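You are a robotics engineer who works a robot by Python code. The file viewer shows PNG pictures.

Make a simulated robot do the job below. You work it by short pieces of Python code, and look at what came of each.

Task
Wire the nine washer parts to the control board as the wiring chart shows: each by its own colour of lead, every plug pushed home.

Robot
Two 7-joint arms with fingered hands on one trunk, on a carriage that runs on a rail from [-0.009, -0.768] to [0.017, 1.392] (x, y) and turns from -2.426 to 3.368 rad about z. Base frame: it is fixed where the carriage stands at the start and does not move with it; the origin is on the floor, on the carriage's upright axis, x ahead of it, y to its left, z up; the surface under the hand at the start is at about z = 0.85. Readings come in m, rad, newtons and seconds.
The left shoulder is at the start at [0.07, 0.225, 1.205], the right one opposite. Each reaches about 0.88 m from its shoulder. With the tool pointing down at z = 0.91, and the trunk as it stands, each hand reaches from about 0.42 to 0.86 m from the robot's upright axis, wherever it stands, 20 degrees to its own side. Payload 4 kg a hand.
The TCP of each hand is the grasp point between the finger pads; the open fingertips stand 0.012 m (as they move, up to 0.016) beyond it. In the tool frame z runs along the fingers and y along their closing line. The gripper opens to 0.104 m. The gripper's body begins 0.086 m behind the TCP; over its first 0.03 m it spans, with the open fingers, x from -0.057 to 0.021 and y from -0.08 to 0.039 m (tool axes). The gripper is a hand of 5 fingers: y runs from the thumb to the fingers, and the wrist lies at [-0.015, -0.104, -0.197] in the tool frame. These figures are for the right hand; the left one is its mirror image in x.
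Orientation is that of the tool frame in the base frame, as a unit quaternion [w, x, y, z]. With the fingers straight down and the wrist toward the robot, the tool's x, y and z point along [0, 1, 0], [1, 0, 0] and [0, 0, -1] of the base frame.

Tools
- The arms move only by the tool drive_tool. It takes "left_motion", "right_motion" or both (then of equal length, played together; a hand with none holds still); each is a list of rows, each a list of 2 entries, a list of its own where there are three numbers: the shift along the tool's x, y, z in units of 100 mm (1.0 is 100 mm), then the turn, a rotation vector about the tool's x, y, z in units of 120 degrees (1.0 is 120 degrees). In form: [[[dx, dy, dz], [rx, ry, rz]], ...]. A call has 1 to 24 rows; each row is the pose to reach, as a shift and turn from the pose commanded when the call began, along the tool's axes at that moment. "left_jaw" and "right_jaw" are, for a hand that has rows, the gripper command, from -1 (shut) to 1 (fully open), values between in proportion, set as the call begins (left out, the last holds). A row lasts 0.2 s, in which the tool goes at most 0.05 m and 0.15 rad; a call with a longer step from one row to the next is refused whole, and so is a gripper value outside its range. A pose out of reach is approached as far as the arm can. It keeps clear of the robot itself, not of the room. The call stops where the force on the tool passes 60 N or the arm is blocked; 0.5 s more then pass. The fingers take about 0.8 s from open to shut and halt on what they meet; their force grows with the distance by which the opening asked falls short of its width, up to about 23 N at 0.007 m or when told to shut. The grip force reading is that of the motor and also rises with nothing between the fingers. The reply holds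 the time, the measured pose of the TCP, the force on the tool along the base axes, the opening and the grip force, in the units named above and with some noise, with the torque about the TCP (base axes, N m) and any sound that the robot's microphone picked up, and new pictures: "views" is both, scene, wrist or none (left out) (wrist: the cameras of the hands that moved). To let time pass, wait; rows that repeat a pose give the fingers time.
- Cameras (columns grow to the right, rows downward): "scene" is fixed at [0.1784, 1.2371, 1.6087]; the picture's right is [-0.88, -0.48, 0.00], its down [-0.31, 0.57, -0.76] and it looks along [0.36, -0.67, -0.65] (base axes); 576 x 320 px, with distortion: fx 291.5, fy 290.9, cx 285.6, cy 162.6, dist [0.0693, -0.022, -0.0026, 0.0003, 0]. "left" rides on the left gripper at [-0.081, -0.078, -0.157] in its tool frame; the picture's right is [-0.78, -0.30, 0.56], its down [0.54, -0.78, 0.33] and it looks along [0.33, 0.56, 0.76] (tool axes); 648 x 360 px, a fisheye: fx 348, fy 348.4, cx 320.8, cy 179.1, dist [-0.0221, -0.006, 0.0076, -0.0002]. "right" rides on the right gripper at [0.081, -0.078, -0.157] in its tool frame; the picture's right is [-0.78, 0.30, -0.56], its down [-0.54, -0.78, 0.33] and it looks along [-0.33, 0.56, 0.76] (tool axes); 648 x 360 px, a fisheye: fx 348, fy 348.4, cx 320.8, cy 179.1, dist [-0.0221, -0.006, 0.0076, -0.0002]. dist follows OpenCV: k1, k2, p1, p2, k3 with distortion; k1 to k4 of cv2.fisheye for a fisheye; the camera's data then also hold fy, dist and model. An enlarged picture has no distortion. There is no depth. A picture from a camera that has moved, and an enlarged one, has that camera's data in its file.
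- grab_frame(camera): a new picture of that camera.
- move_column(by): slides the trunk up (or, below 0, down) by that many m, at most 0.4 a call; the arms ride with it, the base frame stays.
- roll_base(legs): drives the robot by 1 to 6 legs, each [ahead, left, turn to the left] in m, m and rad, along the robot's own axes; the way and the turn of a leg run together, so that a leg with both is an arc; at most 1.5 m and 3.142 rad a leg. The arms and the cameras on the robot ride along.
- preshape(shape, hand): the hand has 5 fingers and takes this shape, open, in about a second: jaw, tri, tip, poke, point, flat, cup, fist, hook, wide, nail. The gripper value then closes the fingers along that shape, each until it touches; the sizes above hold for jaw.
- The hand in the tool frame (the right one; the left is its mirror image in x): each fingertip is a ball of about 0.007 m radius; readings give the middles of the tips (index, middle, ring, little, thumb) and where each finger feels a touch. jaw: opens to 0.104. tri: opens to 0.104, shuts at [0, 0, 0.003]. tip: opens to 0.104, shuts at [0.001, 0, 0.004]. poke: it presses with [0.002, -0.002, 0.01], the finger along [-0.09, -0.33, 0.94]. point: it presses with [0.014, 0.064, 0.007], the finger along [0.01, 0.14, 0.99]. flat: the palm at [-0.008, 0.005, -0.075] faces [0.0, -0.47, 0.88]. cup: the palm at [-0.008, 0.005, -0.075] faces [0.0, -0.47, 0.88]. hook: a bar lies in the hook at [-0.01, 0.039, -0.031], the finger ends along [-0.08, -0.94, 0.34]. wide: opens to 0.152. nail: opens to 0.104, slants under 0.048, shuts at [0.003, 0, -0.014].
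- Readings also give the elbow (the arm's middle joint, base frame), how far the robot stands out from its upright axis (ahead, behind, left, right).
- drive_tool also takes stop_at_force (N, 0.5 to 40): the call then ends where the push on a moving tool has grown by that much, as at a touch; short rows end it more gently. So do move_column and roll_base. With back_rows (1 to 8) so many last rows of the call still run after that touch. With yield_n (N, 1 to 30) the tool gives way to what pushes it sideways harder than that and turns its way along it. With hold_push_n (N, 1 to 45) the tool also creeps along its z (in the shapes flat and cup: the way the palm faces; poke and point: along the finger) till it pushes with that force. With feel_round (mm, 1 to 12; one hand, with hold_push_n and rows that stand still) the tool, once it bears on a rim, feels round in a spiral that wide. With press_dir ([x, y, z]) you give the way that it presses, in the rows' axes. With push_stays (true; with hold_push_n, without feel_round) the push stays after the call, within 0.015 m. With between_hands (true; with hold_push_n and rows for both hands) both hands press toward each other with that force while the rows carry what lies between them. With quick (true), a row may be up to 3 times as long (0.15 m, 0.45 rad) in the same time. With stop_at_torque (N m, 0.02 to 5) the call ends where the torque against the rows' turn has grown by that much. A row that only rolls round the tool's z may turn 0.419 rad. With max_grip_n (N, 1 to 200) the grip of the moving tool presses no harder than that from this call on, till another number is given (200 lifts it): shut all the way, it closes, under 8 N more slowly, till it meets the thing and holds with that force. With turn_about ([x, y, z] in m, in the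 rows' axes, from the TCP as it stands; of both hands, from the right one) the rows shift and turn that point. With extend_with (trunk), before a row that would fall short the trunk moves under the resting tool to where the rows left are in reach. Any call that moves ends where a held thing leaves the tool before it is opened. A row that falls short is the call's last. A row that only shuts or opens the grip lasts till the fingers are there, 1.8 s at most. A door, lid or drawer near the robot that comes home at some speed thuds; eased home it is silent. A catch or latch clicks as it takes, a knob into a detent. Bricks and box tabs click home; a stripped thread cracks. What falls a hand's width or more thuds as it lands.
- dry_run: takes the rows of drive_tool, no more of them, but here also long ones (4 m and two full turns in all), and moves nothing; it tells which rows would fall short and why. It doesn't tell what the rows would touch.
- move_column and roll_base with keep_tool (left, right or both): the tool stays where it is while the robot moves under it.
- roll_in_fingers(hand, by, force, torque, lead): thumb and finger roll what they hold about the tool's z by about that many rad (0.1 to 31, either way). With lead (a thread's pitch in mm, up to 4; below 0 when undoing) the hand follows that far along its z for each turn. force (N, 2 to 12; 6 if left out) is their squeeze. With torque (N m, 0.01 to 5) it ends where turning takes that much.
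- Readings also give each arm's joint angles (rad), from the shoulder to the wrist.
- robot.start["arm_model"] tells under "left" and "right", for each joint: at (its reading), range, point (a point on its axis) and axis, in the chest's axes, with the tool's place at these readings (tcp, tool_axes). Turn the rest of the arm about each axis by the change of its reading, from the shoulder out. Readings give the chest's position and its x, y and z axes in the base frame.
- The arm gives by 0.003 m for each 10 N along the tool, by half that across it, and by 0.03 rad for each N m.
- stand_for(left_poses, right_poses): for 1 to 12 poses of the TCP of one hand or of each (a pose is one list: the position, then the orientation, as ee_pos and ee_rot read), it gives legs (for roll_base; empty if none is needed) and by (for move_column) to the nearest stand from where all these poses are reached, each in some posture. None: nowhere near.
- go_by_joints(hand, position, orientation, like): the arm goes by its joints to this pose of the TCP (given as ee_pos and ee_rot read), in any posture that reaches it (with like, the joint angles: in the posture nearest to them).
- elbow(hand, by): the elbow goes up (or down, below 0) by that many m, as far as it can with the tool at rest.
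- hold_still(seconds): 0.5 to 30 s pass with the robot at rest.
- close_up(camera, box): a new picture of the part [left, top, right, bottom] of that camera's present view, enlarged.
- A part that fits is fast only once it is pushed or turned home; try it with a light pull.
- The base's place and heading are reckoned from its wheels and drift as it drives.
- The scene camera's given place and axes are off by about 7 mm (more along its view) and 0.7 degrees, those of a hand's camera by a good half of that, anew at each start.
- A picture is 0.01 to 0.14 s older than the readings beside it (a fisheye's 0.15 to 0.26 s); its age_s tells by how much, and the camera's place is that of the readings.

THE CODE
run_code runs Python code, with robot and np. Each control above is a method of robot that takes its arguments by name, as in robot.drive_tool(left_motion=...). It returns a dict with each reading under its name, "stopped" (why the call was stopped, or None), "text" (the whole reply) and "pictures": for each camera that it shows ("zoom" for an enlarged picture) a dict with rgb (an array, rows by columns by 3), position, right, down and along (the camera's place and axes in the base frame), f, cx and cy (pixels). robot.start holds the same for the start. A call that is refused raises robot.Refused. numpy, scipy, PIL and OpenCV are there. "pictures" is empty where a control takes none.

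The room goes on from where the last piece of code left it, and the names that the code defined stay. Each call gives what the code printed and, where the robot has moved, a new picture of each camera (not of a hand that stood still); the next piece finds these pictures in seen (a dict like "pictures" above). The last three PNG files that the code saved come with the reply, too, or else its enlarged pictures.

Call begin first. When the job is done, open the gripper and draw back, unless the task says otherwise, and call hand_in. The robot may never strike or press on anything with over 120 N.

Request:
begin()

```text
The code runs in /workdir/runs/start0.
time_s: 0.0
left_ee_pos: [0.3651, 0.5071, 1.1734]
left_ee_rot: [0.0, 0.707, 0.707, 0.0]
left_wrist_force: [-0.2, -1.4, -0.1]
left_moment: [-0.01, -0.02, 0.0]
left_gripper_width: 0.1036
left_finger_force: 0.2
left_shape: jaw
left_fingertips: [[-0.006, 0.0576, 0.0033], [0.0104, 0.0592, 0.004], [0.0288, 0.0602, -0.0003], [0.0432, 0.0572, -0.0187], [0.0001, -0.0594, 0.002]]
left_joint angles: [-0.169, 1.267, 1.045, 2.002, 1.464, -1.841, 0.169]
left_elbow: [0.0647, 0.5551, 1.1194]
right_ee_pos: [0.6226, 0.0568, 1.1964]
right_ee_rot: [0.0, 0.707, 0.707, 0.0]
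right_wrist_force: [0.4, -0.6, -0.3]
right_moment: [0.01, -0.03, -0.03]
right_gripper_width: 0.1034
right_finger_force: 0.1
right_shape: jaw
right_fingertips: [[0.0056, 0.0578, 0.0025], [-0.0111, 0.0588, 0.0043], [-0.0273, 0.0588, 0.0002], [-0.0432, 0.057, -0.0189], [-0.0005, -0.0596, 0.002]]
right_joint angles: [1.831, 0.101, -1.358, 1.276, -1.986, 1.613, -2.018]
right_elbow: [0.399, -0.2411, 1.2962]
trunk travel left (down, up): [-0.7, 0.24]
robot x, y, heading: [-0.0027, 0.0028, -0.002]
stands out: [0.698, 0.228, 1.613, 0.99]
chest position: [-0.0001, -0.0004, 1.2048]
chest axes: [[1.0, 0.0, 0.0], [0.0, 1.0, 0.0], [0.0, 0.0, 1.0]]
at 0 s; pictures: scene, right, left
```

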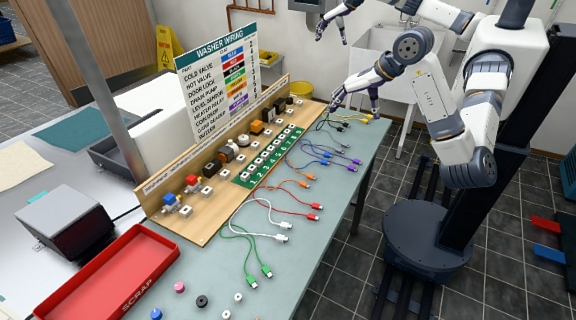

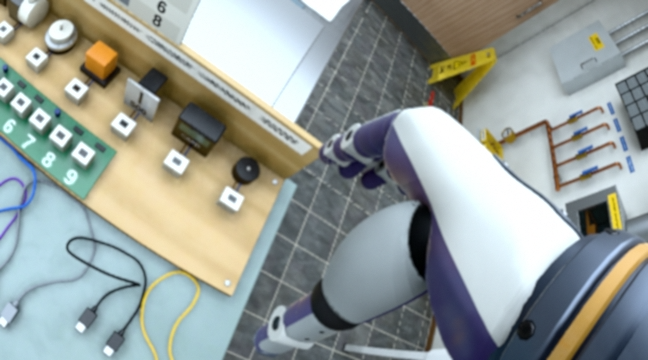

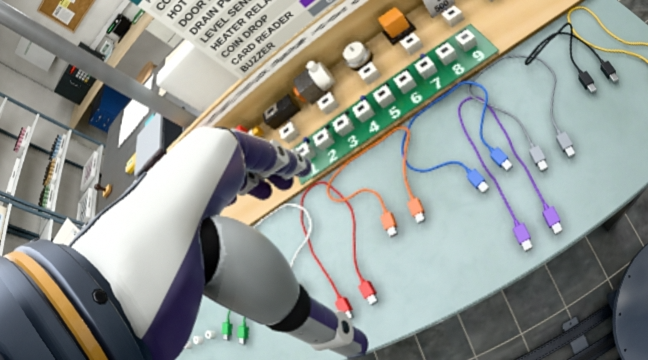

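```python
import numpy as np, json
from PIL import Image
print(robot.start.keys())
print({k:(v if k!='rgb' else v.shape) for k,v in robot.start['pictures']['scene'].items()})
print(robot.start['arm_model'])
r=robot.close_up(camera='scene',box=[165,15,285,135])
print(r['text'])
Image.fromarray(r['pictures']['zoom']['rgb']).save('a.png')
r=robot.close_up(camera='scene',box=[130,80,330,250])
Image.fromarray(r['pictures']['zoom']['rgb']).save('b.png')
r=robot.close_up(camera='scene',box=[200,100,400,300])
Image.fromarray(r['pictures']['zoom']['rgb']).save('c.png')
print({k:(v if k!='rgb' else v.shape) for k,v in r['pictures']['zoom'].items()})
```

```text
dict_keys(['stopped', 'text', 'time_s', 'left_ee_pos', 'left_ee_rot', 'left_wrist_force', 'left_moment', 'left_gripper_width', 'left_finger_force', 'left_shape', 'left_fingertips', 'left_joint angles', 'left_elbow', 'right_ee_pos', 'right_ee_rot', 'right_wrist_force', 'right_moment', 'right_gripper_width', 'right_finger_force', 'right_shape', 'right_fingertips', 'right_joint angles', 'right_elbow', 'trunk travel left (down, up)', 'robot x, y, heading', 'stands out', 'chest position', 'chest axes', 'pictures', 'arm_model'])
{'position': array([0.1784, 1.2371, 1.6087]), 'right': array([-0.8793, -0.4762,  0.    ]), 'down': array([-0.3093,  0.5711, -0.7604]), 'along': array([ 0.3621, -0.6686, -0.6495]), 'f': 291.5, 'cx': 285.6, 'cy': 162.6, 'fy': 290.9, 'dist': array([ 0.0693, -0.022 , -0.0026,  0.0003,  0.    ]), 'model': 'radial', 'age_s': 0.122, 'rgb': (320, 576, 3)}
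{'left': {'at': [-0.16965, 1.26659, 1.0451, 2.00119, 1.46451, -1.84185, 0.1693], 'range': [[-1.15192, 2.96706], [-0.40143, 2.56563], [-2.56563, 2.56563], [0.03491, 2.51327], [-2.86234, 2.86234], [-2.00713, 2.00713], [-3.00197, 3.00197]], 'point': [[0.07, 0.155, 0.0], [0.07, 0.225, 0.0], [0.0648, 0.3223, -0.0301], [0.0655, 0.5546, -0.0858], [0.131, 0.5574, -0.0047], [0.2609, 0.522, 0.1663], [0.294, 0.522, 0.1223]], 'axis': [[0.0, -1.0, 0.0], [0.9857, 0.0, -0.1687], [0.0505, -0.9541, 0.2953], [0.7718, -0.1503, -0.6178], [-0.5971, 0.1626, -0.7855], [-0.1354, -0.9856, -0.1011], [-0.6019, 0.0008, 0.7986]], 'slides': [False, False, False, False, False, False, False], 'tcp': [0.3653, 0.5069, -0.031], 'tool_axes': [[0.0008, 1.0, -0.0003], [1.0, -0.0008, 0.0001], [0.0001, -0.0003, -1.0]]}, 'right': {'at': [1.83102, 0.10105, -1.35804, 1.27566, -1.98671, 1.61356, -2.01778], 'range': [[-1.15192, 2.96706], [-0.40143, 2.56563], [-2.56563, 2.56563], [0.03491, 2.51327], [-2.86234, 2.86234], [-2.00713, 2.00713], [-3.00197, 3.00197]], 'point': [[0.07, -0.155, 0.0], [0.07, -0.225, 0.0], [0.168, -0.2353, 0.0261], [0.3977, -0.2398, 0.0916], [0.4485, -0.1552, 0.1253], [0.5179, 0.0409, 0.1893], [0.5509, 0.0409, 0.1453]], 'axis': [[0.0, -1.0, 0.0], [0.2573, 0.0, -0.9663], [0.9614, -0.1009, 0.256], [-0.2721, -0.2101, 0.939], [0.3189, 0.901, 0.294], [-0.7205, 0.432, -0.5424], [0.6016, 0.0004, -0.7988]], 'slides': [False, False, False, False, False, False, False], 'tcp': [0.6222, 0.056, -0.008], 'tool_axes': [[-0.0005, 1.0, 0.0001], [1.0, 0.0005, -0.0003], [-0.0003, 0.0001, -1.0]]}}
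2.72 times; it has an f, cx and cy of its own
{'position': array([0.1784, 1.2371, 1.6087]), 'right': array([-0.8793, -0.4762,  0.    ]), 'down': array([-0.3093,  0.5711, -0.7604]), 'along': array([ 0.3621, -0.6686, -0.6495]), 'f': 469.6, 'cx': 265.3, 'cy': 100.5, 'age_s': 0.122, 'rgb': (320, 576, 3)}
at 0 s; pictures: a.png, b.png, c.png
```

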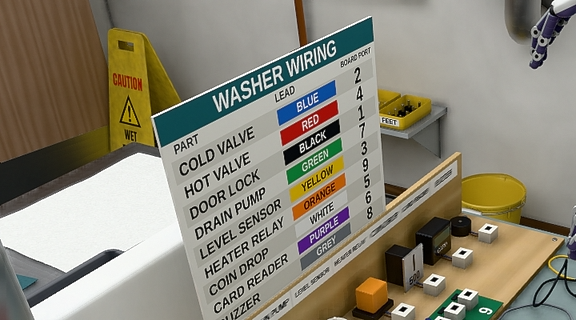

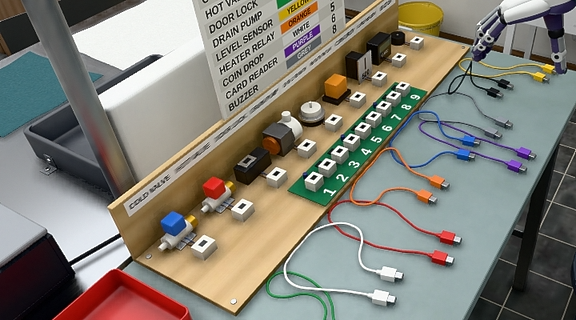

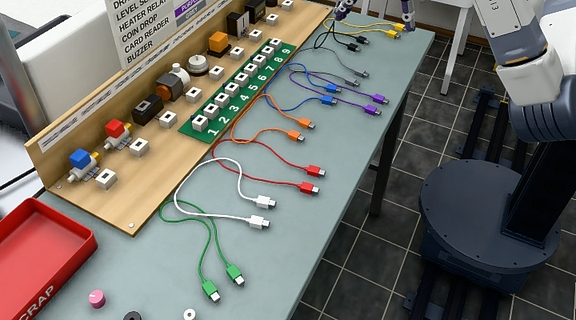

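```python
def zoom(cam,box,name,scale=2):
    r=robot.close_up(camera=cam,box=box)
    p=r['pictures']['zoom']
    im=Image.fromarray(p['rgb'])
    if scale!=1: im=im.resize((im.width*scale,im.height*scale),Image.BICUBIC)
    im.save(name)
    return p
zoom('scene',[180,25,275,120],'a.png')
zoom('left',[300,80,420,160],'b.png')
zoom('left',[460,130,600,260],'c.png')
```

```text
at 0 s; pictures: a.png, b.png, c.png
```

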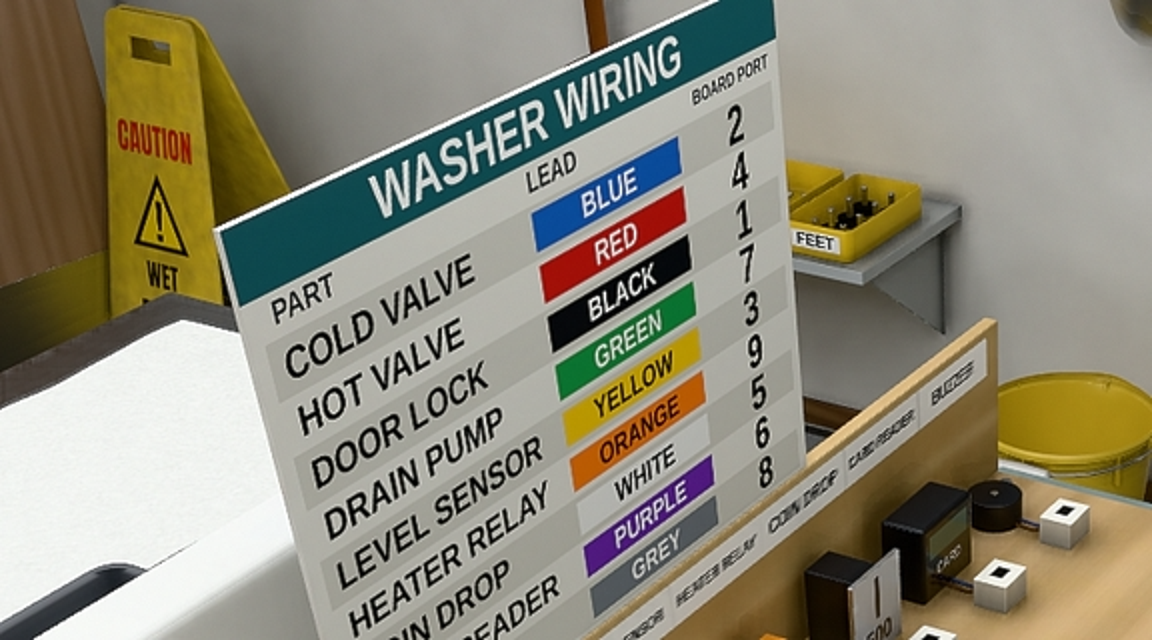

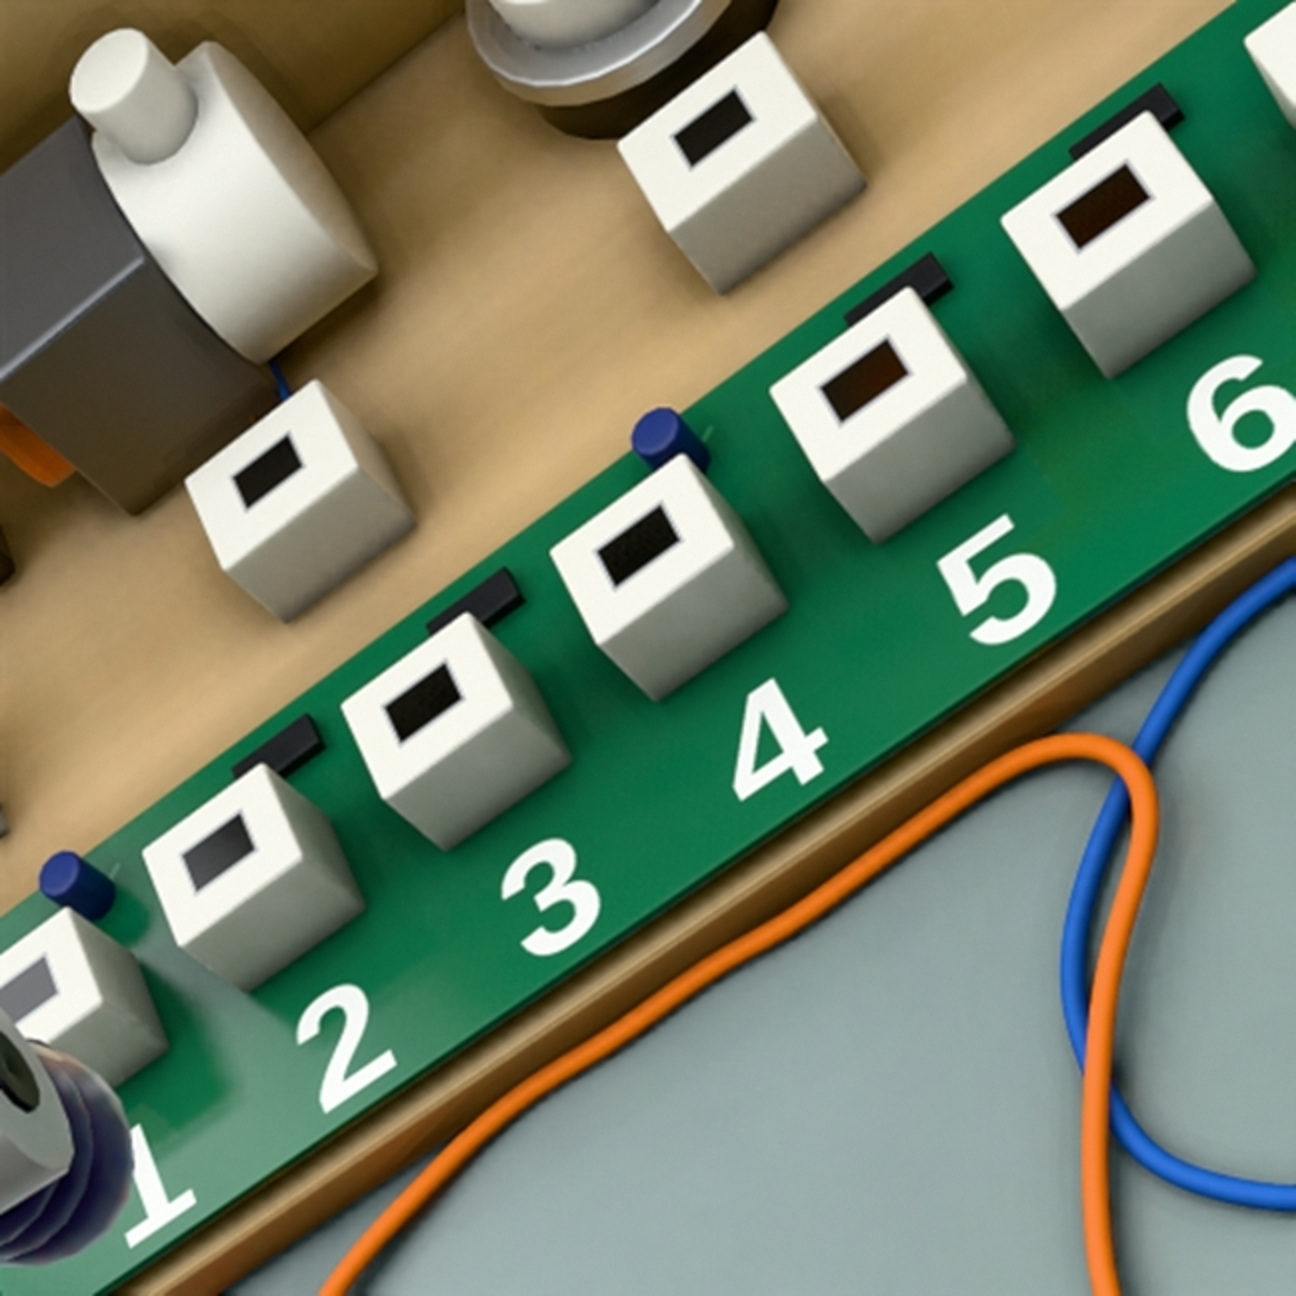

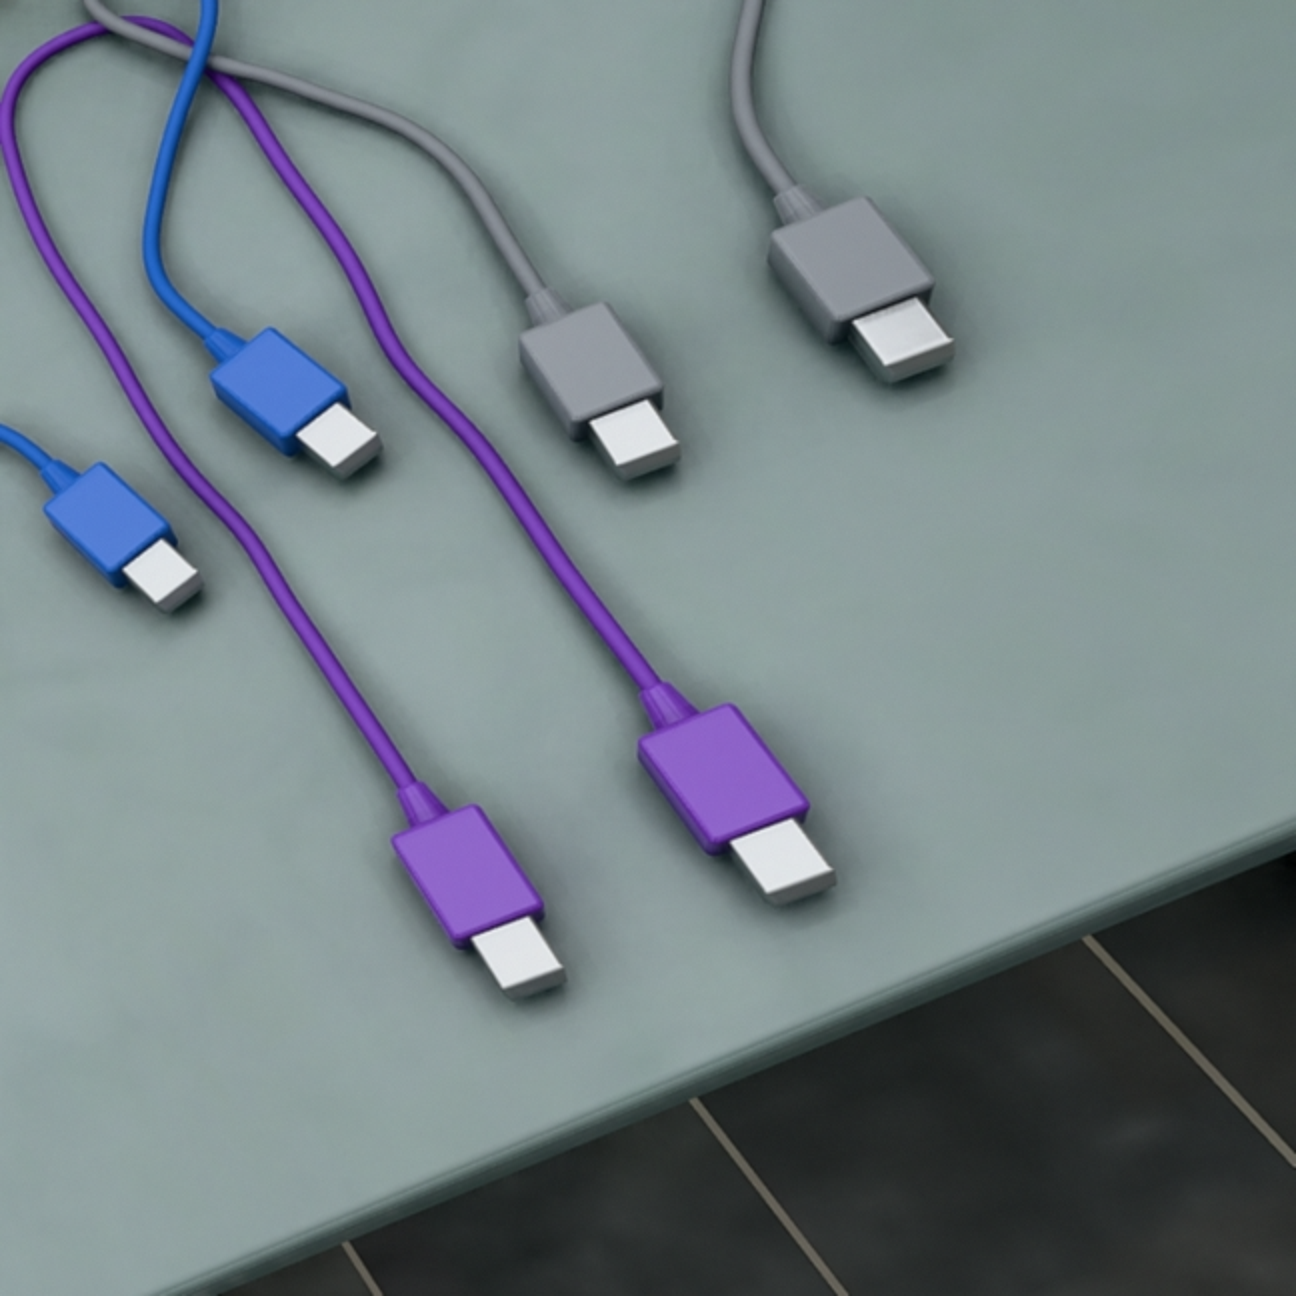

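```python
import time, cv2, os
print(os.getcwd())
from scipy.spatial.transform import Rotation as Rot
np.set_printoptions(precision=4,suppress=True,linewidth=160)
def q2R(q): return Rot.from_quat([q[1],q[2],q[3],q[0]]).as_matrix()
def R2q(R):
    q=Rot.from_matrix(R).as_quat(); return [float(q[3]),float(q[0]),float(q[1]),float(q[2])]
def camR(p): return np.stack([p['right'],p['down'],p['along']],1)
def proj(p,X):
    X=np.atleast_2d(np.asarray(X,float)); C=(X-p['position'])@camR(p)
    fx=p['f']; fy=p.get('fy',fx); m=p.get('model')
    if m is None or 'dist' not in p:
        u=C[:,0]/C[:,2]; v=C[:,1]/C[:,2]
    elif m=='radial':
        k1,k2,p1,p2,k3=p['dist']; x=C[:,0]/C[:,2]; y=C[:,1]/C[:,2]; r2=x*x+y*y
        s=1+k1*r2+k2*r2**2+k3*r2**3
        u=x*s+2*p1*x*y+p2*(r2+2*x*x); v=y*s+p1*(r2+2*y*y)+2*p2*x*y
    else:
        k=p['dist']; r=np.hypot(C[:,0],C[:,1])+1e-12; th=np.arctan2(r,C[:,2])
        td=th*(1+k[0]*th**2+k[1]*th**4+k[2]*th**6+k[3]*th**8)
        u=td*C[:,0]/r; v=td*C[:,1]/r
    out=np.stack([fx*u+p['cx'],fy*v+p['cy']],1)
    if m!='fisheye': out[C[:,2]<=0]=-1e4
    return out
def ray(p,uv):
    uv=np.atleast_2d(np.asarray(uv,float)); fx=p['f']; fy=p.get('fy',fx); m=p.get('model')
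    K=np.array([[fx,0,p['cx']],[0,fy,p['cy']],[0,0,1]])
    if m is None or 'dist' not in p:
        n=np.stack([(uv[:,0]-p['cx'])/fx,(uv[:,1]-p['cy'])/fy],1)
    elif m=='radial': n=cv2.undistortPoints(uv[:,None,:],K,np.array(p['dist']))[:,0]
    else: n=cv2.fisheye.undistortPoints(uv[:,None,:],K,np.array(p['dist']))[:,0]
    d=np.c_[n,np.ones(len(n))]@camR(p).T
    return d/np.linalg.norm(d,axis=1)[:,None]
def onz(p,uv,z):
    d=ray(p,uv); t=(z-p['position'][2])/d[:,2]; return p['position']+d*t[:,None]
def ortho(p,z,x0,x1,y0,y1,res=0.001):
    xs=np.arange(x1,x0,-res); ys=np.arange(y1,y0,-res)
    XX,YY=np.meshgrid(xs,ys,indexing='ij')
    uv=proj(p,np.c_[XX.ravel(),YY.ravel(),np.full(XX.size,z)]).astype(np.float32)
    return cv2.remap(p['rgb'],uv[:,0].reshape(XX.shape),uv[:,1].reshape(XX.shape),cv2.INTER_CUBIC)
def grid(im,x1,y1,res,step=0.05):
    im=np.ascontiguousarray(im); H,W=im.shape[:2]
    for x in np.arange(np.floor(x1/step)*step,x1-H*res,-step):
        r=int(round((x1-x)/res)); cv2.line(im,(0,r),(12,r),(255,255,0),1); cv2.putText(im,'%.2f'%x,(14,r+4),0,0.4,(255,255,0),1)
    for y in np.arange(np.floor(y1/step)*step,y1-W*res,-step):
        c=int(round((y1-y)/res)); cv2.line(im,(c,0),(c,12),(255,255,0),1); cv2.putText(im,'%.2f'%y,(c-14,24),0,0.4,(255,255,0),1)
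    return im
P0=robot.start['pictures']
print(P0['left'].keys(),P0['left']['model'])
for k in P0:
    Image.fromarray(grid(ortho(P0[k],0.85,0.25,0.85,-0.15,1.05),0.85,1.05,0.001)).save(k+'.png')
```

```text
/workdir/runs/start0
dict_keys(['position', 'right', 'down', 'along', 'f', 'cx', 'cy', 'fy', 'dist', 'model', 'age_s', 'rgb']) fisheye
at 0 s; pictures: scene.png, right.png, left.png
```

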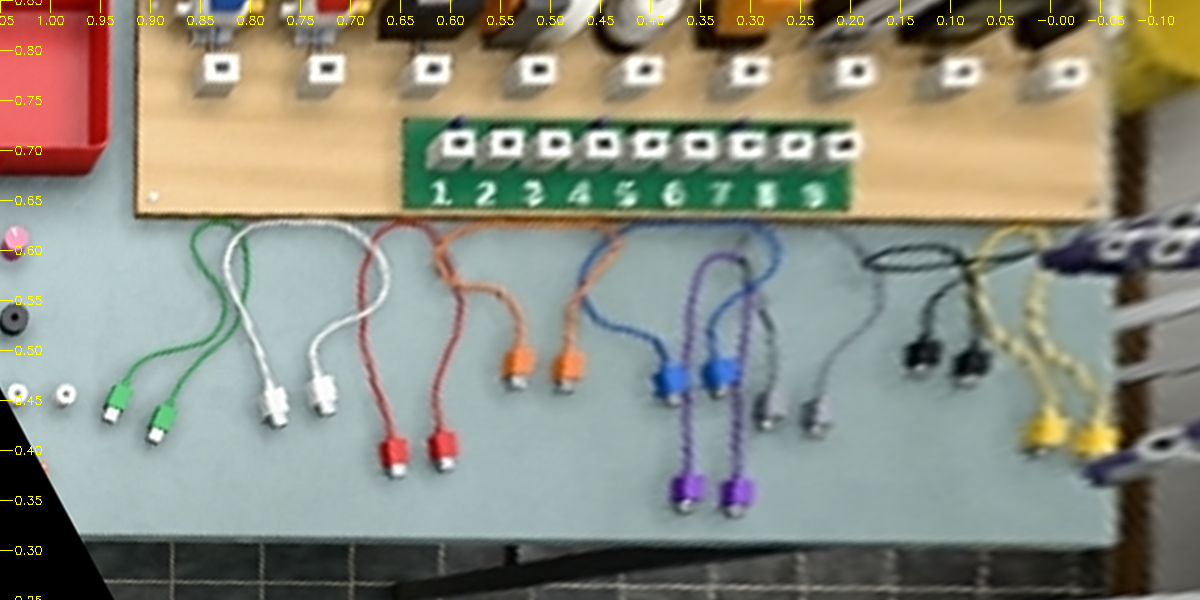

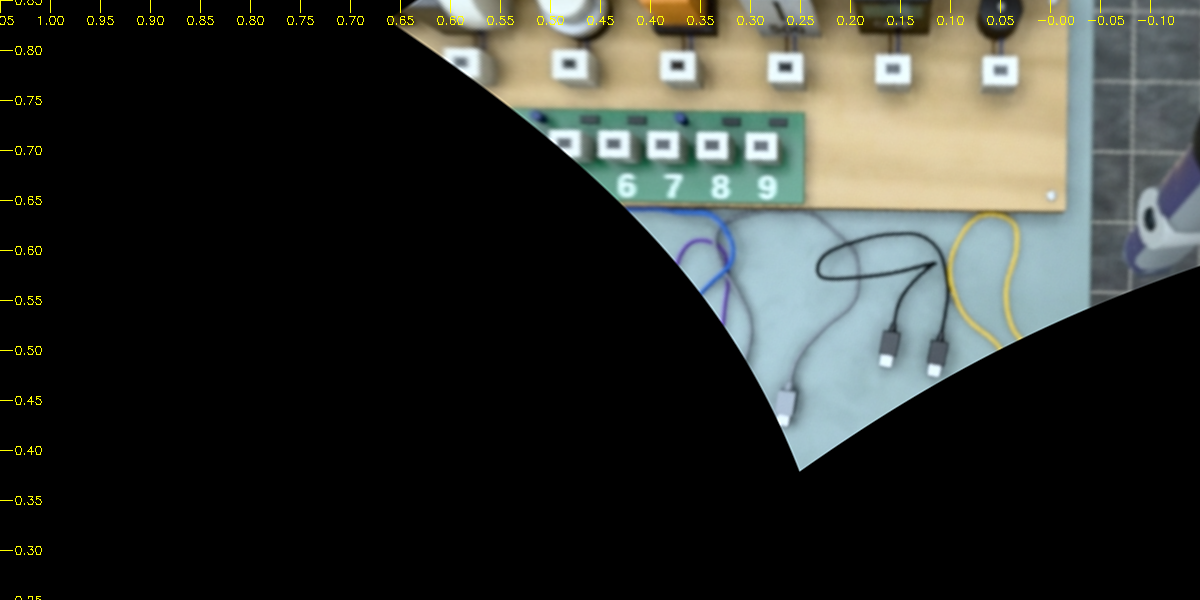

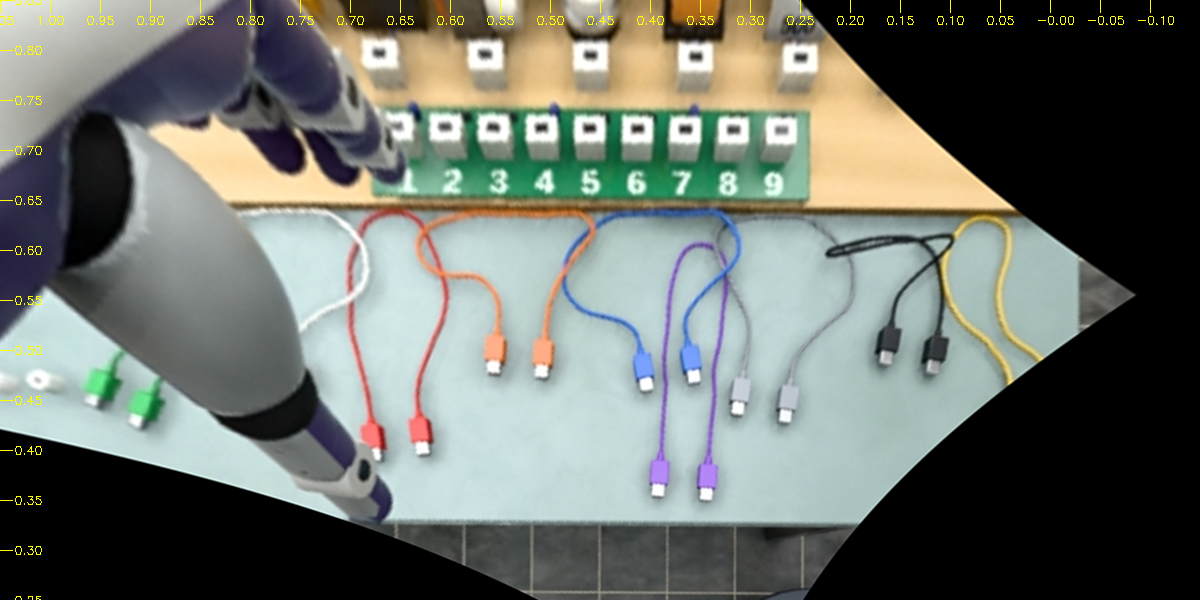

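```python
lib=r'''
import numpy as np, cv2, time
from PIL import Image
from scipy.spatial.transform import Rotation as Rot
from scipy.optimize import least_squares
S={}
def upd(r):
    for k,v in r.items():
        if k not in('pictures','text','stopped'): S[k]=v
    return r
def pose(h): return np.array(S[h+'_ee_pos'],float), q2R(S[h+'_ee_rot'])
def rv(R): return Rot.from_matrix(R).as_rotvec()
def Rv(v): return Rot.from_rotvec(np.asarray(v,float)).as_matrix()
def Rz(a): return Rv([0,0,np.radians(a)])
def Ry(a): return Rv([0,np.radians(a),0])
def Rx(a): return Rv([np.radians(a),0,0])
def row(p0,R0,p,R): return [list(map(float,R0.T@(p-p0)/0.1)), list(map(float,rv(R0.T@R)/np.radians(120)))]
def interp(p0,R0,p1,R1,ds=0.04,da=0.13,n=None):
    w=rv(R0.T@R1)
    if n is None: n=int(max(1,np.ceil(np.linalg.norm(p1-p0)/ds),np.ceil(np.linalg.norm(w)/da)))
    return [(p0+(p1-p0)*i/n,R0@Rv(w*i/n)) for i in range(1,n+1)]
def brief(h):
    p,R=pose(h)
    return '%s p=%s F=%s w=%.4f gf=%.1f'%(h,p,np.array(S[h+'_wrist_force']),S[h+'_gripper_width'],S[h+'_finger_force'])
AM=robot.start['arm_model']
def fk(h,q,full=False):
    m=AM[h]; R=np.eye(3); t=np.zeros(3); pts=[]
    for i in range(7):
        a=np.array(m['axis'][i]); a=a/np.linalg.norm(a); c=np.array(m['point'][i])
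        pts.append(R@c+t)
        Ri=Rv(a*(q[i]-m['at'][i])); t=t+R@(c-Ri@c); R=R@Ri
    p=R@np.array(m['tcp'])+t; Rt=R@np.array(m['tool_axes']).T
    return (p,Rt,np.array(pts)) if full else (p,Rt)
def ik(h,p,R,q0,chest=None,Rc=None,wreg=0.003):
    if chest is None: chest=np.array(S['chest position'])
    if Rc is None: Rc=np.array(S['chest axes']).T
    pc=Rc.T@(p-chest); Rr=Rc.T@R
    rg=np.array(AM[h]['range']); lo=rg[:,0]+0.03; hi=rg[:,1]-0.03
    q0=np.clip(q0,lo+1e-3,hi-1e-3)
    def f(q):
        a,b=fk(h,q); return np.r_[(a-pc)*3,rv(b@Rr.T),wreg*(q-q0)]
    s=least_squares(f,q0,bounds=(lo,hi),max_nfev=60)
    return s.x,np.linalg.norm(s.fun[:6])
'''
open('lib1.py','w').write(lib); exec(lib)
upd(robot.start)
r=upd(robot.preshape(shape='tip',hand='right')); print(r['text'])
r=upd(robot.drive_tool(right_motion=[[[0,0,0],[0,0,0]]]*3,right_jaw=-0.6,views='wrist')); print(r['text'])
```

```text
time_s: 0.9
left_ee_pos: [0.365, 0.5071, 1.1734]
left_ee_rot: [0.0, 0.707, 0.707, 0.0]
left_wrist_force: [0.5, -0.2, 0.7]
left_moment: [-0.01, -0.01, 0.01]
left_gripper_width: 0.1036
left_finger_force: 0.1
left_shape: jaw
left_fingertips: [[-0.006, 0.0576, 0.0033], [0.0104, 0.0592, 0.004], [0.0288, 0.0602, -0.0003], [0.0432, 0.0572, -0.0187], [0.0001, -0.0594, 0.002]]
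left_joint angles: [-0.169, 1.267, 1.045, 2.002, 1.464, -1.841, 0.169]
left_elbow: [0.0647, 0.5551, 1.1194]
right_ee_pos: [0.6225, 0.0568, 1.1964]
right_ee_rot: [0.0, 0.707, 0.707, 0.0]
right_wrist_force: [0.0, 0.6, 0.0]
right_moment: [0.02, 0.0, -0.04]
right_gripper_width: 0.103
right_finger_force: 0.1
right_shape: tip
right_fingertips: [[0.001, 0.0571, 0.0022], [-0.0086, -0.0038, -0.0422], [-0.0247, -0.0076, -0.0501], [-0.0368, -0.0091, -0.0566], [-0.0005, -0.0596, 0.002]]
right_joint angles: [1.831, 0.101, -1.358, 1.276, -1.986, 1.614, -2.018]
right_elbow: [0.399, -0.2411, 1.2962]
trunk travel left (down, up): [-0.7, 0.24]
robot x, y, heading: [-0.0027, 0.0028, -0.002]
stands out: [0.689, 0.228, 1.613, 0.99]
chest position: [-0.0002, -0.0004, 1.2048]
chest axes: [[1.0, 0.0, 0.0], [0.0, 1.0, 0.0], [0.0, 0.0, 1.0]]
time_s: 3.0
left_ee_pos: [0.3651, 0.5071, 1.1734]
left_ee_rot: [0.0, 0.707, 0.707, 0.0]
left_wrist_force: [1.1, -0.4, 0.2]
left_mean force: [-0.07, 0.23, -0.06]
left_moment: [0.02, -0.02, 0.03]
left_gripper_width: 0.1036
left_finger_force: 0.0
left_shape: jaw
left_fingertips: [[-0.006, 0.0576, 0.0033], [0.0104, 0.0592, 0.004], [0.0288, 0.0602, -0.0003], [0.0432, 0.0572, -0.0187], [0.0001, -0.0594, 0.002]]
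left_joint angles: [-0.169, 1.267, 1.045, 2.002, 1.464, -1.841, 0.169]
left_elbow: [0.0647, 0.5551, 1.1194]
right_ee_pos: [0.6226, 0.0568, 1.1964]
right_ee_rot: [0.0, 0.707, 0.707, 0.0]
right_wrist_force: [-0.2, 0.6, -0.1]
right_mean force: [0.06, -0.05, 0.06]
right_moment: [0.01, 0.03, 0.01]
right_gripper_width: 0.0165
right_finger_force: 0.1
right_shape: tip
right_fingertips: [[0.0012, 0.0167, 0.0035], [-0.009, -0.0036, -0.0465], [-0.0248, -0.007, -0.0565], [-0.0359, -0.0089, -0.0616], [0.0, -0.0174, 0.0026]]
right_joint angles: [1.831, 0.101, -1.358, 1.276, -1.986, 1.613, -2.018]
right_elbow: [0.399, -0.2411, 1.2962]
right joints allow a turn about the tool's z of: [1.047, -0.873]
trunk travel left (down, up): [-0.7, 0.24]
robot x, y, heading: [-0.0027, 0.0028, -0.002]
stands out: [0.665, 0.228, 1.613, 0.99]
chest position: [-0.0001, -0.0004, 1.2048]
chest axes: [[1.0, 0.0, 0.0], [0.0, 1.0, 0.0], [0.0, 0.0, 1.0]]
at 3 s; pictures: scene, right
```

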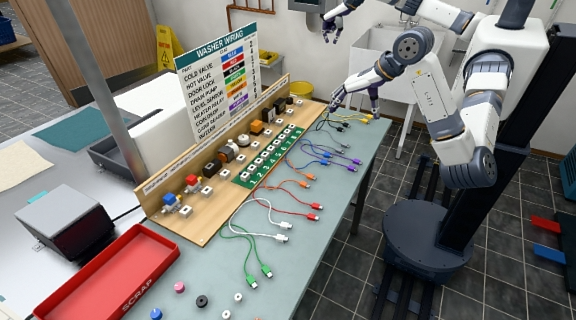

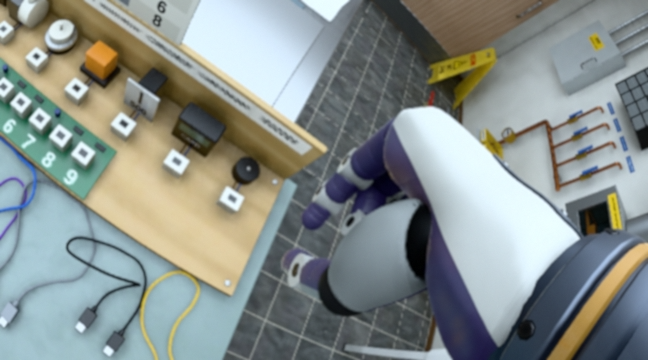

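```python
lib2=r'''
RD={'right':np.array([[-1,0,0],[0,1,0],[0,0,-1.]]),'left':np.array([[1,0,0],[0,-1,0],[0,0,-1.]])}
def Rtilt(h,t,yaw=0):
    # t>0: fingers point away from robot (+x) ; t<0 toward robot
    return Rz(yaw)@Ry(-t)@RD[h]
def path_ik(h,poses,q0,chest=None):
    out=[];q=np.array(q0,float)
    for p,R in poses:
        q,e=ik(h,p,R,q,chest); out.append((q,e))
    return out
def margin(h,q):
    rg=np.array(AM[h]['range']); return np.minimum(q-rg[:,0],rg[:,1]-q)
'''
exec(lib2)
for h in('left','right'):
    p,R=fk(h,S[h+'_joint angles']); print(p+S['chest position'],pose(h)[0])
print(Rtilt('right',45)[:,2],Rtilt('right',-45)[:,2])
rng=np.random.default_rng(0)
for name,p,R in [('pick',np.array([0.45,-0.1,0.857]),Rtilt('right',-40)),('ins',np.array([0.76,-0.1,0.90]),Rtilt('right',50))]:
    sols=[]
    for i in range(25):
        rg=np.array(AM['right']['range']); q0=rng.uniform(rg[:,0],rg[:,1])*0.7
        q,e=ik('right',p,R,q0)
        if e<0.003: sols.append(q)
    print(name)
    for q in sorted(sols,key=lambda q:q[5]): print(q.round(2),margin('right',q).min().round(2),(fk('right',q,True)[2][3]+S['chest position']).round(2))
```

```text
[0.3654 0.5064 1.1742] [0.3651 0.5071 1.1734]
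[0.6219 0.0559 1.1968] [0.6226 0.0568 1.1964]
[ 0.7071  0.     -0.7071] [-0.7071  0.     -0.7071]
pick
[ 0.66  0.25 -0.46  1.25  1.41 -1.98 -0.69] 0.03 [ 0.29 -0.3   0.95]
[ 0.66  0.25 -0.46  1.25  1.41 -1.98 -0.69] 0.03 [ 0.29 -0.3   0.95]
[ 0.66  0.25 -0.46  1.25  1.41 -1.98 -0.69] 0.03 [ 0.29 -0.3   0.95]
[ 0.66  0.25 -0.46  1.25  1.41 -1.98 -0.69] 0.03 [ 0.29 -0.3   0.95]
[ 0.66  0.27 -0.49  1.25  1.44 -1.96 -0.68] 0.05 [ 0.29 -0.31  0.96]
[ 1.68  0.33 -2.54  1.25 -0.    1.15  1.8 ] 0.03 [ 0.39 -0.33  1.22]
[ 1.64  0.38 -2.44  1.25 -0.11  1.16  1.87] 0.13 [ 0.39 -0.34  1.21]
[ 1.29  0.56 -1.75  1.25 -0.75  1.32  2.23] 0.69 [ 0.36 -0.39  1.12]
[ 0.79  0.42 -0.8   1.25 -1.44  1.76  2.46] 0.25 [ 0.3  -0.35  0.99]
[ 0.74  0.37 -0.69  1.25 -1.53  1.83  2.46] 0.18 [ 0.3  -0.34  0.98]
[ 0.72  0.35 -0.63  1.25 -1.57  1.86  2.46] 0.14 [ 0.29 -0.33  0.97]
ins
[ 0.91  0.4  -0.83  1.16  1.23 -0.69 -1.55] 0.8 [ 0.33 -0.34  1.02]
[ 1.01  0.46 -1.05  1.16  1.36 -0.58 -1.5 ] 0.86 [ 0.34 -0.36  1.05]
[ 1.12  0.51 -1.28  1.16  1.5  -0.46 -1.46] 0.91 [ 0.35 -0.37  1.08]
[ 1.18  0.52 -1.38  1.16  1.57 -0.42 -1.46] 0.92 [ 0.35 -0.38  1.09]
[ 1.54  0.46 -2.08  1.16 -0.25  0.12  0.86] 0.48 [ 0.38 -0.36  1.19]
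[ 1.53  0.47 -2.07  1.16 -0.34  0.12  0.93] 0.5 [ 0.38 -0.36  1.18]
[ 1.5   0.48 -2.    1.16 -0.61  0.13  1.16] 0.56 [ 0.38 -0.37  1.17]
[ 1.49  0.48 -1.99  1.16 -0.67  0.14  1.2 ] 0.58 [ 0.38 -0.37  1.17]
[ 1.64  0.4  -2.29  1.16  0.76  0.15  0.01] 0.27 [ 0.39 -0.34  1.21]
[ 1.12  0.5  -1.27  1.16 -1.65  0.47  1.68] 0.91 [ 0.35 -0.37  1.08]
[ 1.1   0.5  -1.24  1.16 -1.67  0.48  1.67] 0.9 [ 0.35 -0.37  1.07]
[ 1.01  0.46 -1.06  1.16 -1.78  0.58  1.65] 0.86 [ 0.34 -0.36  1.05]
[ 0.78  0.23 -0.47  1.16 -2.14  0.89  1.46] 0.64 [ 0.32 -0.3   0.98]
[ 0.76  0.2  -0.4   1.16 -2.18  0.92  1.43] 0.6 [ 0.31 -0.28  0.98]
[ 0.76  0.18 -0.37  1.16 -2.2   0.94  1.42] 0.59 [ 0.31 -0.28  0.97]
[ 0.75  0.16 -0.33  1.16 -2.23  0.96  1.39] 0.56 [ 0.31 -0.27  0.97]
[ 0.71 -0.05  0.01  1.16 -2.47  1.12  1.21] 0.35 [ 0.31 -0.21  0.96]
[ 0.73 -0.18  0.22  1.16 -2.62  1.2   1.09] 0.22 [ 0.31 -0.17  0.97]
at 3 s; pictures: none, as the robot has not moved
```

```python
lib3=r'''
CMD={}
def cur(h): return CMD[h] if h in CMD else pose(h)
def drive(h,poses,jaw=None,**kw):
    """poses: list of (p,R) in base frame, each within a row's step"""
    r=None
    for i in range(0,len(poses),24):
        ch=poses[i:i+24]; p0,R0=cur(h)
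        a={h+'_motion':[row(p0,R0,p,R) for p,R in ch]}
        if jaw is not None: a[h+'_jaw']=float(jaw)
        r=upd(robot.drive_tool(**a,**kw))
        pm,Rm=pose(h)
        if r['stopped'] or any(k in kw for k in('hold_push_n','yield_n','feel_round')):
            CMD.pop(h,None)
            if r['stopped']: print('STOPPED:',r['stopped']); break
        elif np.linalg.norm(pm-ch[-1][0])>0.006 or np.linalg.norm(rv(Rm.T@ch[-1][1]))>0.04:
            print('OFF by',pm-ch[-1][0],rv(Rm.T@ch[-1][1])); CMD.pop(h,None); break
        else: CMD[h]=ch[-1]
    return r
def move(h,p=None,R=None,jaw=None,ds=0.04,da=0.13,hold=0,**kw):
    p0,R0=cur(h); p=p0 if p is None else np.array(p,float); R=R0 if R is None else R
    return drive(h,interp(p0,R0,p,R,ds,da)+[(p,R)]*hold,jaw,**kw)
def byj(h,p,R,like=None):
    a=dict(hand=h,position=list(map(float,p)),orientation=R2q(R))
    if like is not None: a['like']=list(map(float,like))
    r=upd(robot.go_by_joints(**a)); CMD.pop(h,None)
    if r['stopped']: print('STOPPED',r['stopped'])
    return r
def extra(r):
    keys=('time_s','left_','right_','trunk travel','robot x','stands out','chest','right joints','left joints')
    return ' | '.join(l for l in r['text'].split('\n') if not l.startswith(keys) or 'touch' in l)
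def snap(cam): return robot.grab_frame(camera=cam)['pictures'][cam]
def save(im,name,scale=1):
    im=Image.fromarray(im)
    if scale!=1: im=im.resize((int(im.width*scale),int(im.height*scale)),Image.BICUBIC)
    im.save(name)
'''
exec(lib3)
r=move('right',[0.48,-0.05,1.2]); print(brief('right'),extra(r))
r=byj('right',[0.48,-0.1,1.12],Rtilt('right',0),[1.4,0.6,-1.6,1.6,-1.2,1.0,2.0]); print(brief('right'),S['right_joint angles'],extra(r))
```

```text
right p=[ 0.479  -0.0498  1.1988] F=[-0.9  0.5  0.4] w=0.0176 gf=0.1 
right p=[ 0.4811 -0.1002  1.1205] F=[-0.2 -0.2 -1. ] w=0.0176 gf=0.0 [1.876, 0.82, -1.632, 1.806, -0.962, 1.143, 2.503]
at 10 s; pictures: scene, right
```

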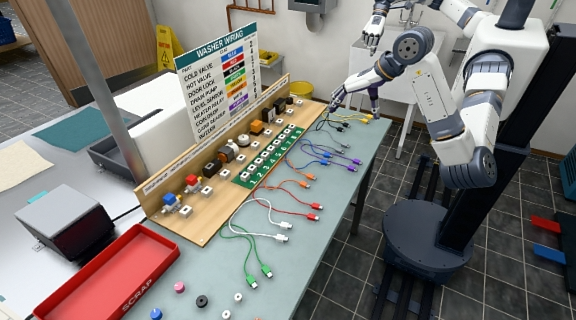

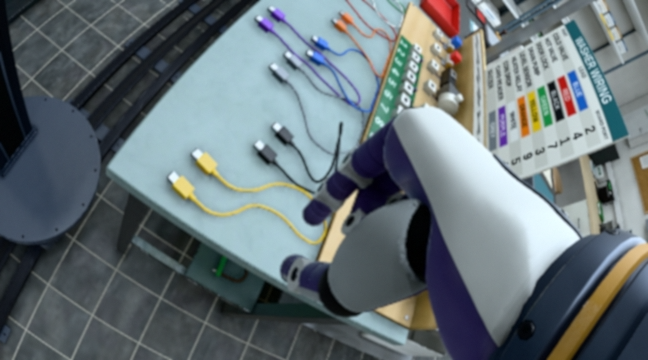

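```python
r=byj('left',[0.48,0.25,1.12],Rtilt('left',0),[1.4,0.6,-1.6,1.6,-1.2,1.0,2.0]); print(brief('left'),S['left_joint angles'],extra(r))
r=upd(robot.preshape(shape='tip',hand='left'))
r=upd(robot.roll_base(legs=[[0.006,0.5,0]])); CMD.clear(); print(r['text'])
```

```text
left p=[0.4806 0.2502 1.12  ] F=[0.1 0.1 0.2] w=0.1036 gf=0.1 [1.702, 1.114, -1.401, 1.731, -0.955, 1.44, 2.244] 
time_s: 19.5
left_ee_pos: [0.4854, 0.7604, 1.1198]
left_ee_rot: [0.0, 1.0, 0.0, 0.001]
left_wrist_force: [-1.4, 0.6, -0.7]
left_moment: [-0.04, 0.02, 0.0]
left_gripper_width: 0.0976
left_finger_force: 0.0
left_shape: tip
left_fingertips: [[-0.0008, 0.0577, 0.002], [0.0091, -0.0031, -0.0468], [0.0249, -0.0071, -0.0551], [0.0373, -0.0083, -0.0609], [-0.0001, -0.0599, 0.0019]]
left_joint angles: [1.702, 1.114, -1.401, 1.731, -0.955, 1.44, 2.244]
left_elbow: [0.2413, 1.0304, 1.2298]
right_ee_pos: [0.4852, 0.4115, 1.1198]
right_ee_rot: [0.001, 0.0, 1.0, 0.001]
right_wrist_force: [0.8, -1.3, -1.1]
right_moment: [-0.01, 0.0, 0.01]
right_gripper_width: 0.0176
right_finger_force: 0.0
right_shape: tip
right_fingertips: [[0.0003, 0.0158, 0.004], [-0.0088, -0.0036, -0.0469], [-0.0248, -0.007, -0.0565], [-0.0359, -0.0089, -0.0616], [0.0, -0.0174, 0.0026]]
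right_joint angles: [1.878, 0.82, -1.63, 1.806, -0.96, 1.147, 2.503]
right_elbow: [0.3104, 0.0499, 1.2751]
trunk travel left (down, up): [-0.698, 0.242]
robot x, y, heading: [0.0065, 0.5138, 0.0]
stands out: [0.547, 0.228, 1.103, 1.5]
chest position: [0.0061, 0.5103, 1.2036]
chest axes: [[1.0, 0.0001, 0.0001], [-0.0001, 1.0, -0.0005], [-0.0001, 0.0005, 1.0]]
at 20 s; pictures: scene, right, left
```

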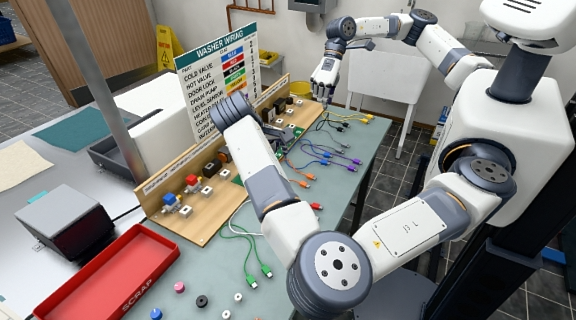

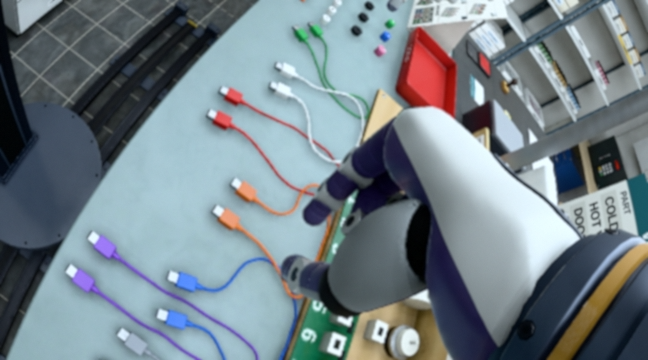

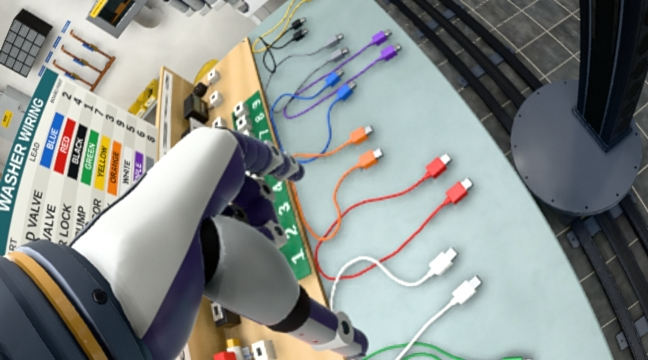

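```python
def zoom_at(cam,X,half,name=None,scale=1,ref=None):
    p=ref if ref is not None else snap(cam)
    u,v=proj(p,X)[0]; H,W=p['rgb'].shape[:2]
    box=[int(max(0,u-half)),int(max(0,v-half)),int(min(W,u+half)),int(min(H,v+half))]
    z=robot.close_up(camera=cam,box=box)['pictures']['zoom']
    if name: save(z['rgb'],name,scale)
    return z
r=move('left',[0.566,0.60,1.11],Rx(-45)@Rtilt('left',0),jaw=-0.6); print(brief('left'),S['left_joint angles'],extra(r))
z=zoom_at('left',pose('right')[0]+[0,0,0.05],75)
im=z['rgb'].copy(); p,R=pose('right')
for t in S['right_fingertips']:
    u,v=proj(z,p+R@np.array(t))[0]; cv2.circle(im,(int(u),int(v)),3,(255,0,0),-1)
save(im,'a.png',1.5)
print({k:v for k,v in z.items() if k!='rgb'})
```

```text
left p=[0.5661 0.5993 1.1098] F=[-0.1 -0.2 -0.3] w=0.0195 gf=0.0 [1.265, 0.84, -1.192, 1.492, -0.464, 1.005, 1.812] 
{'position': array([0.4857, 0.7659, 1.1636]), 'right': array([-0.7742, -0.1858, -0.605 ]), 'down': array([ 0.5369,  0.3132, -0.7833]), 'along': array([ 0.3351, -0.9313, -0.1427]), 'f': 1276.8, 'cx': 51.7, 'cy': 789.9, 'age_s': 0.234}
at 23 s; pictures: scene, left, a.png
```

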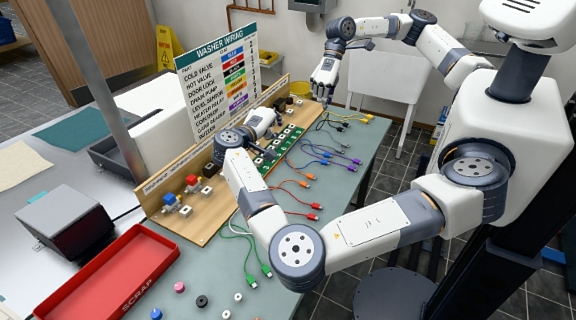

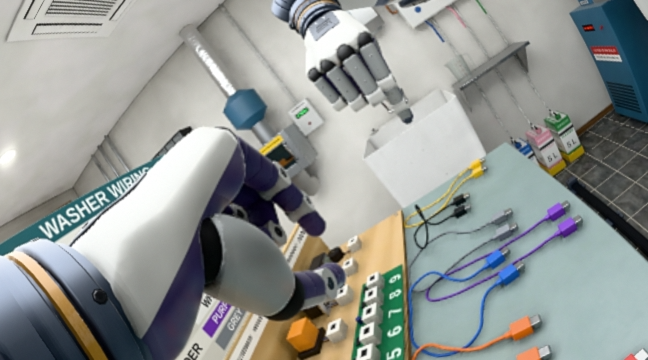

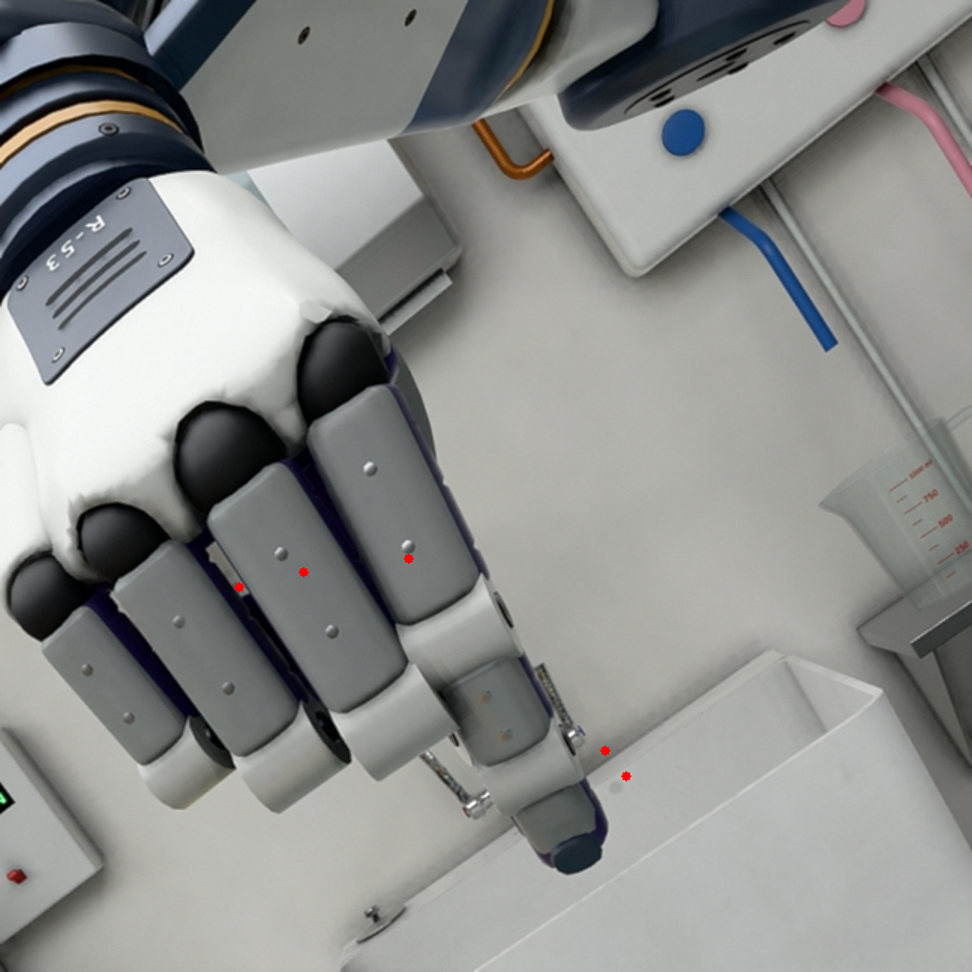

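```python
def still(t=0.5): return upd(robot.hold_still(seconds=t))
def plane_view(p,O,U,V,hu,hv,res=0.0002):
    us=np.arange(-hu,hu,res); vs=np.arange(-hv,hv,res)
    UU,VV=np.meshgrid(us,vs)
    X=np.array(O)+UU.ravel()[:,None]*np.array(U)+VV.ravel()[:,None]*np.array(V)
    uv=proj(p,X).astype(np.float32)
    return cv2.remap(p['rgb'],uv[:,0].reshape(UU.shape),uv[:,1].reshape(UU.shape),cv2.INTER_CUBIC)
still()
z=zoom_at('left',pose('right')[0]+[0,0,0.05],75)
im=z['rgb'].copy(); p,R=pose('right')
for t in S['right_fingertips']:
    u,v=proj(z,p+R@np.array(t))[0]; cv2.circle(im,(int(u),int(v)),3,(255,0,0),-1)
z2=dict(z); z2['rgb']=im
v=plane_view(z2,p+R@np.array([0,0.02,-0.04]),R[:,0],R[:,2],0.08,0.07)
for i in range(0,800,50): cv2.line(v,(i,0),(i,700),(0,255,0) if i==400 else (120,160,120),1)
for i in range(0,700,50): cv2.line(v,(0,i),(800,i),(0,255,0) if i==550 else (120,160,120),1)
save(v,'a.png')
```

```text
at 24 s; pictures: scene, a.png
```

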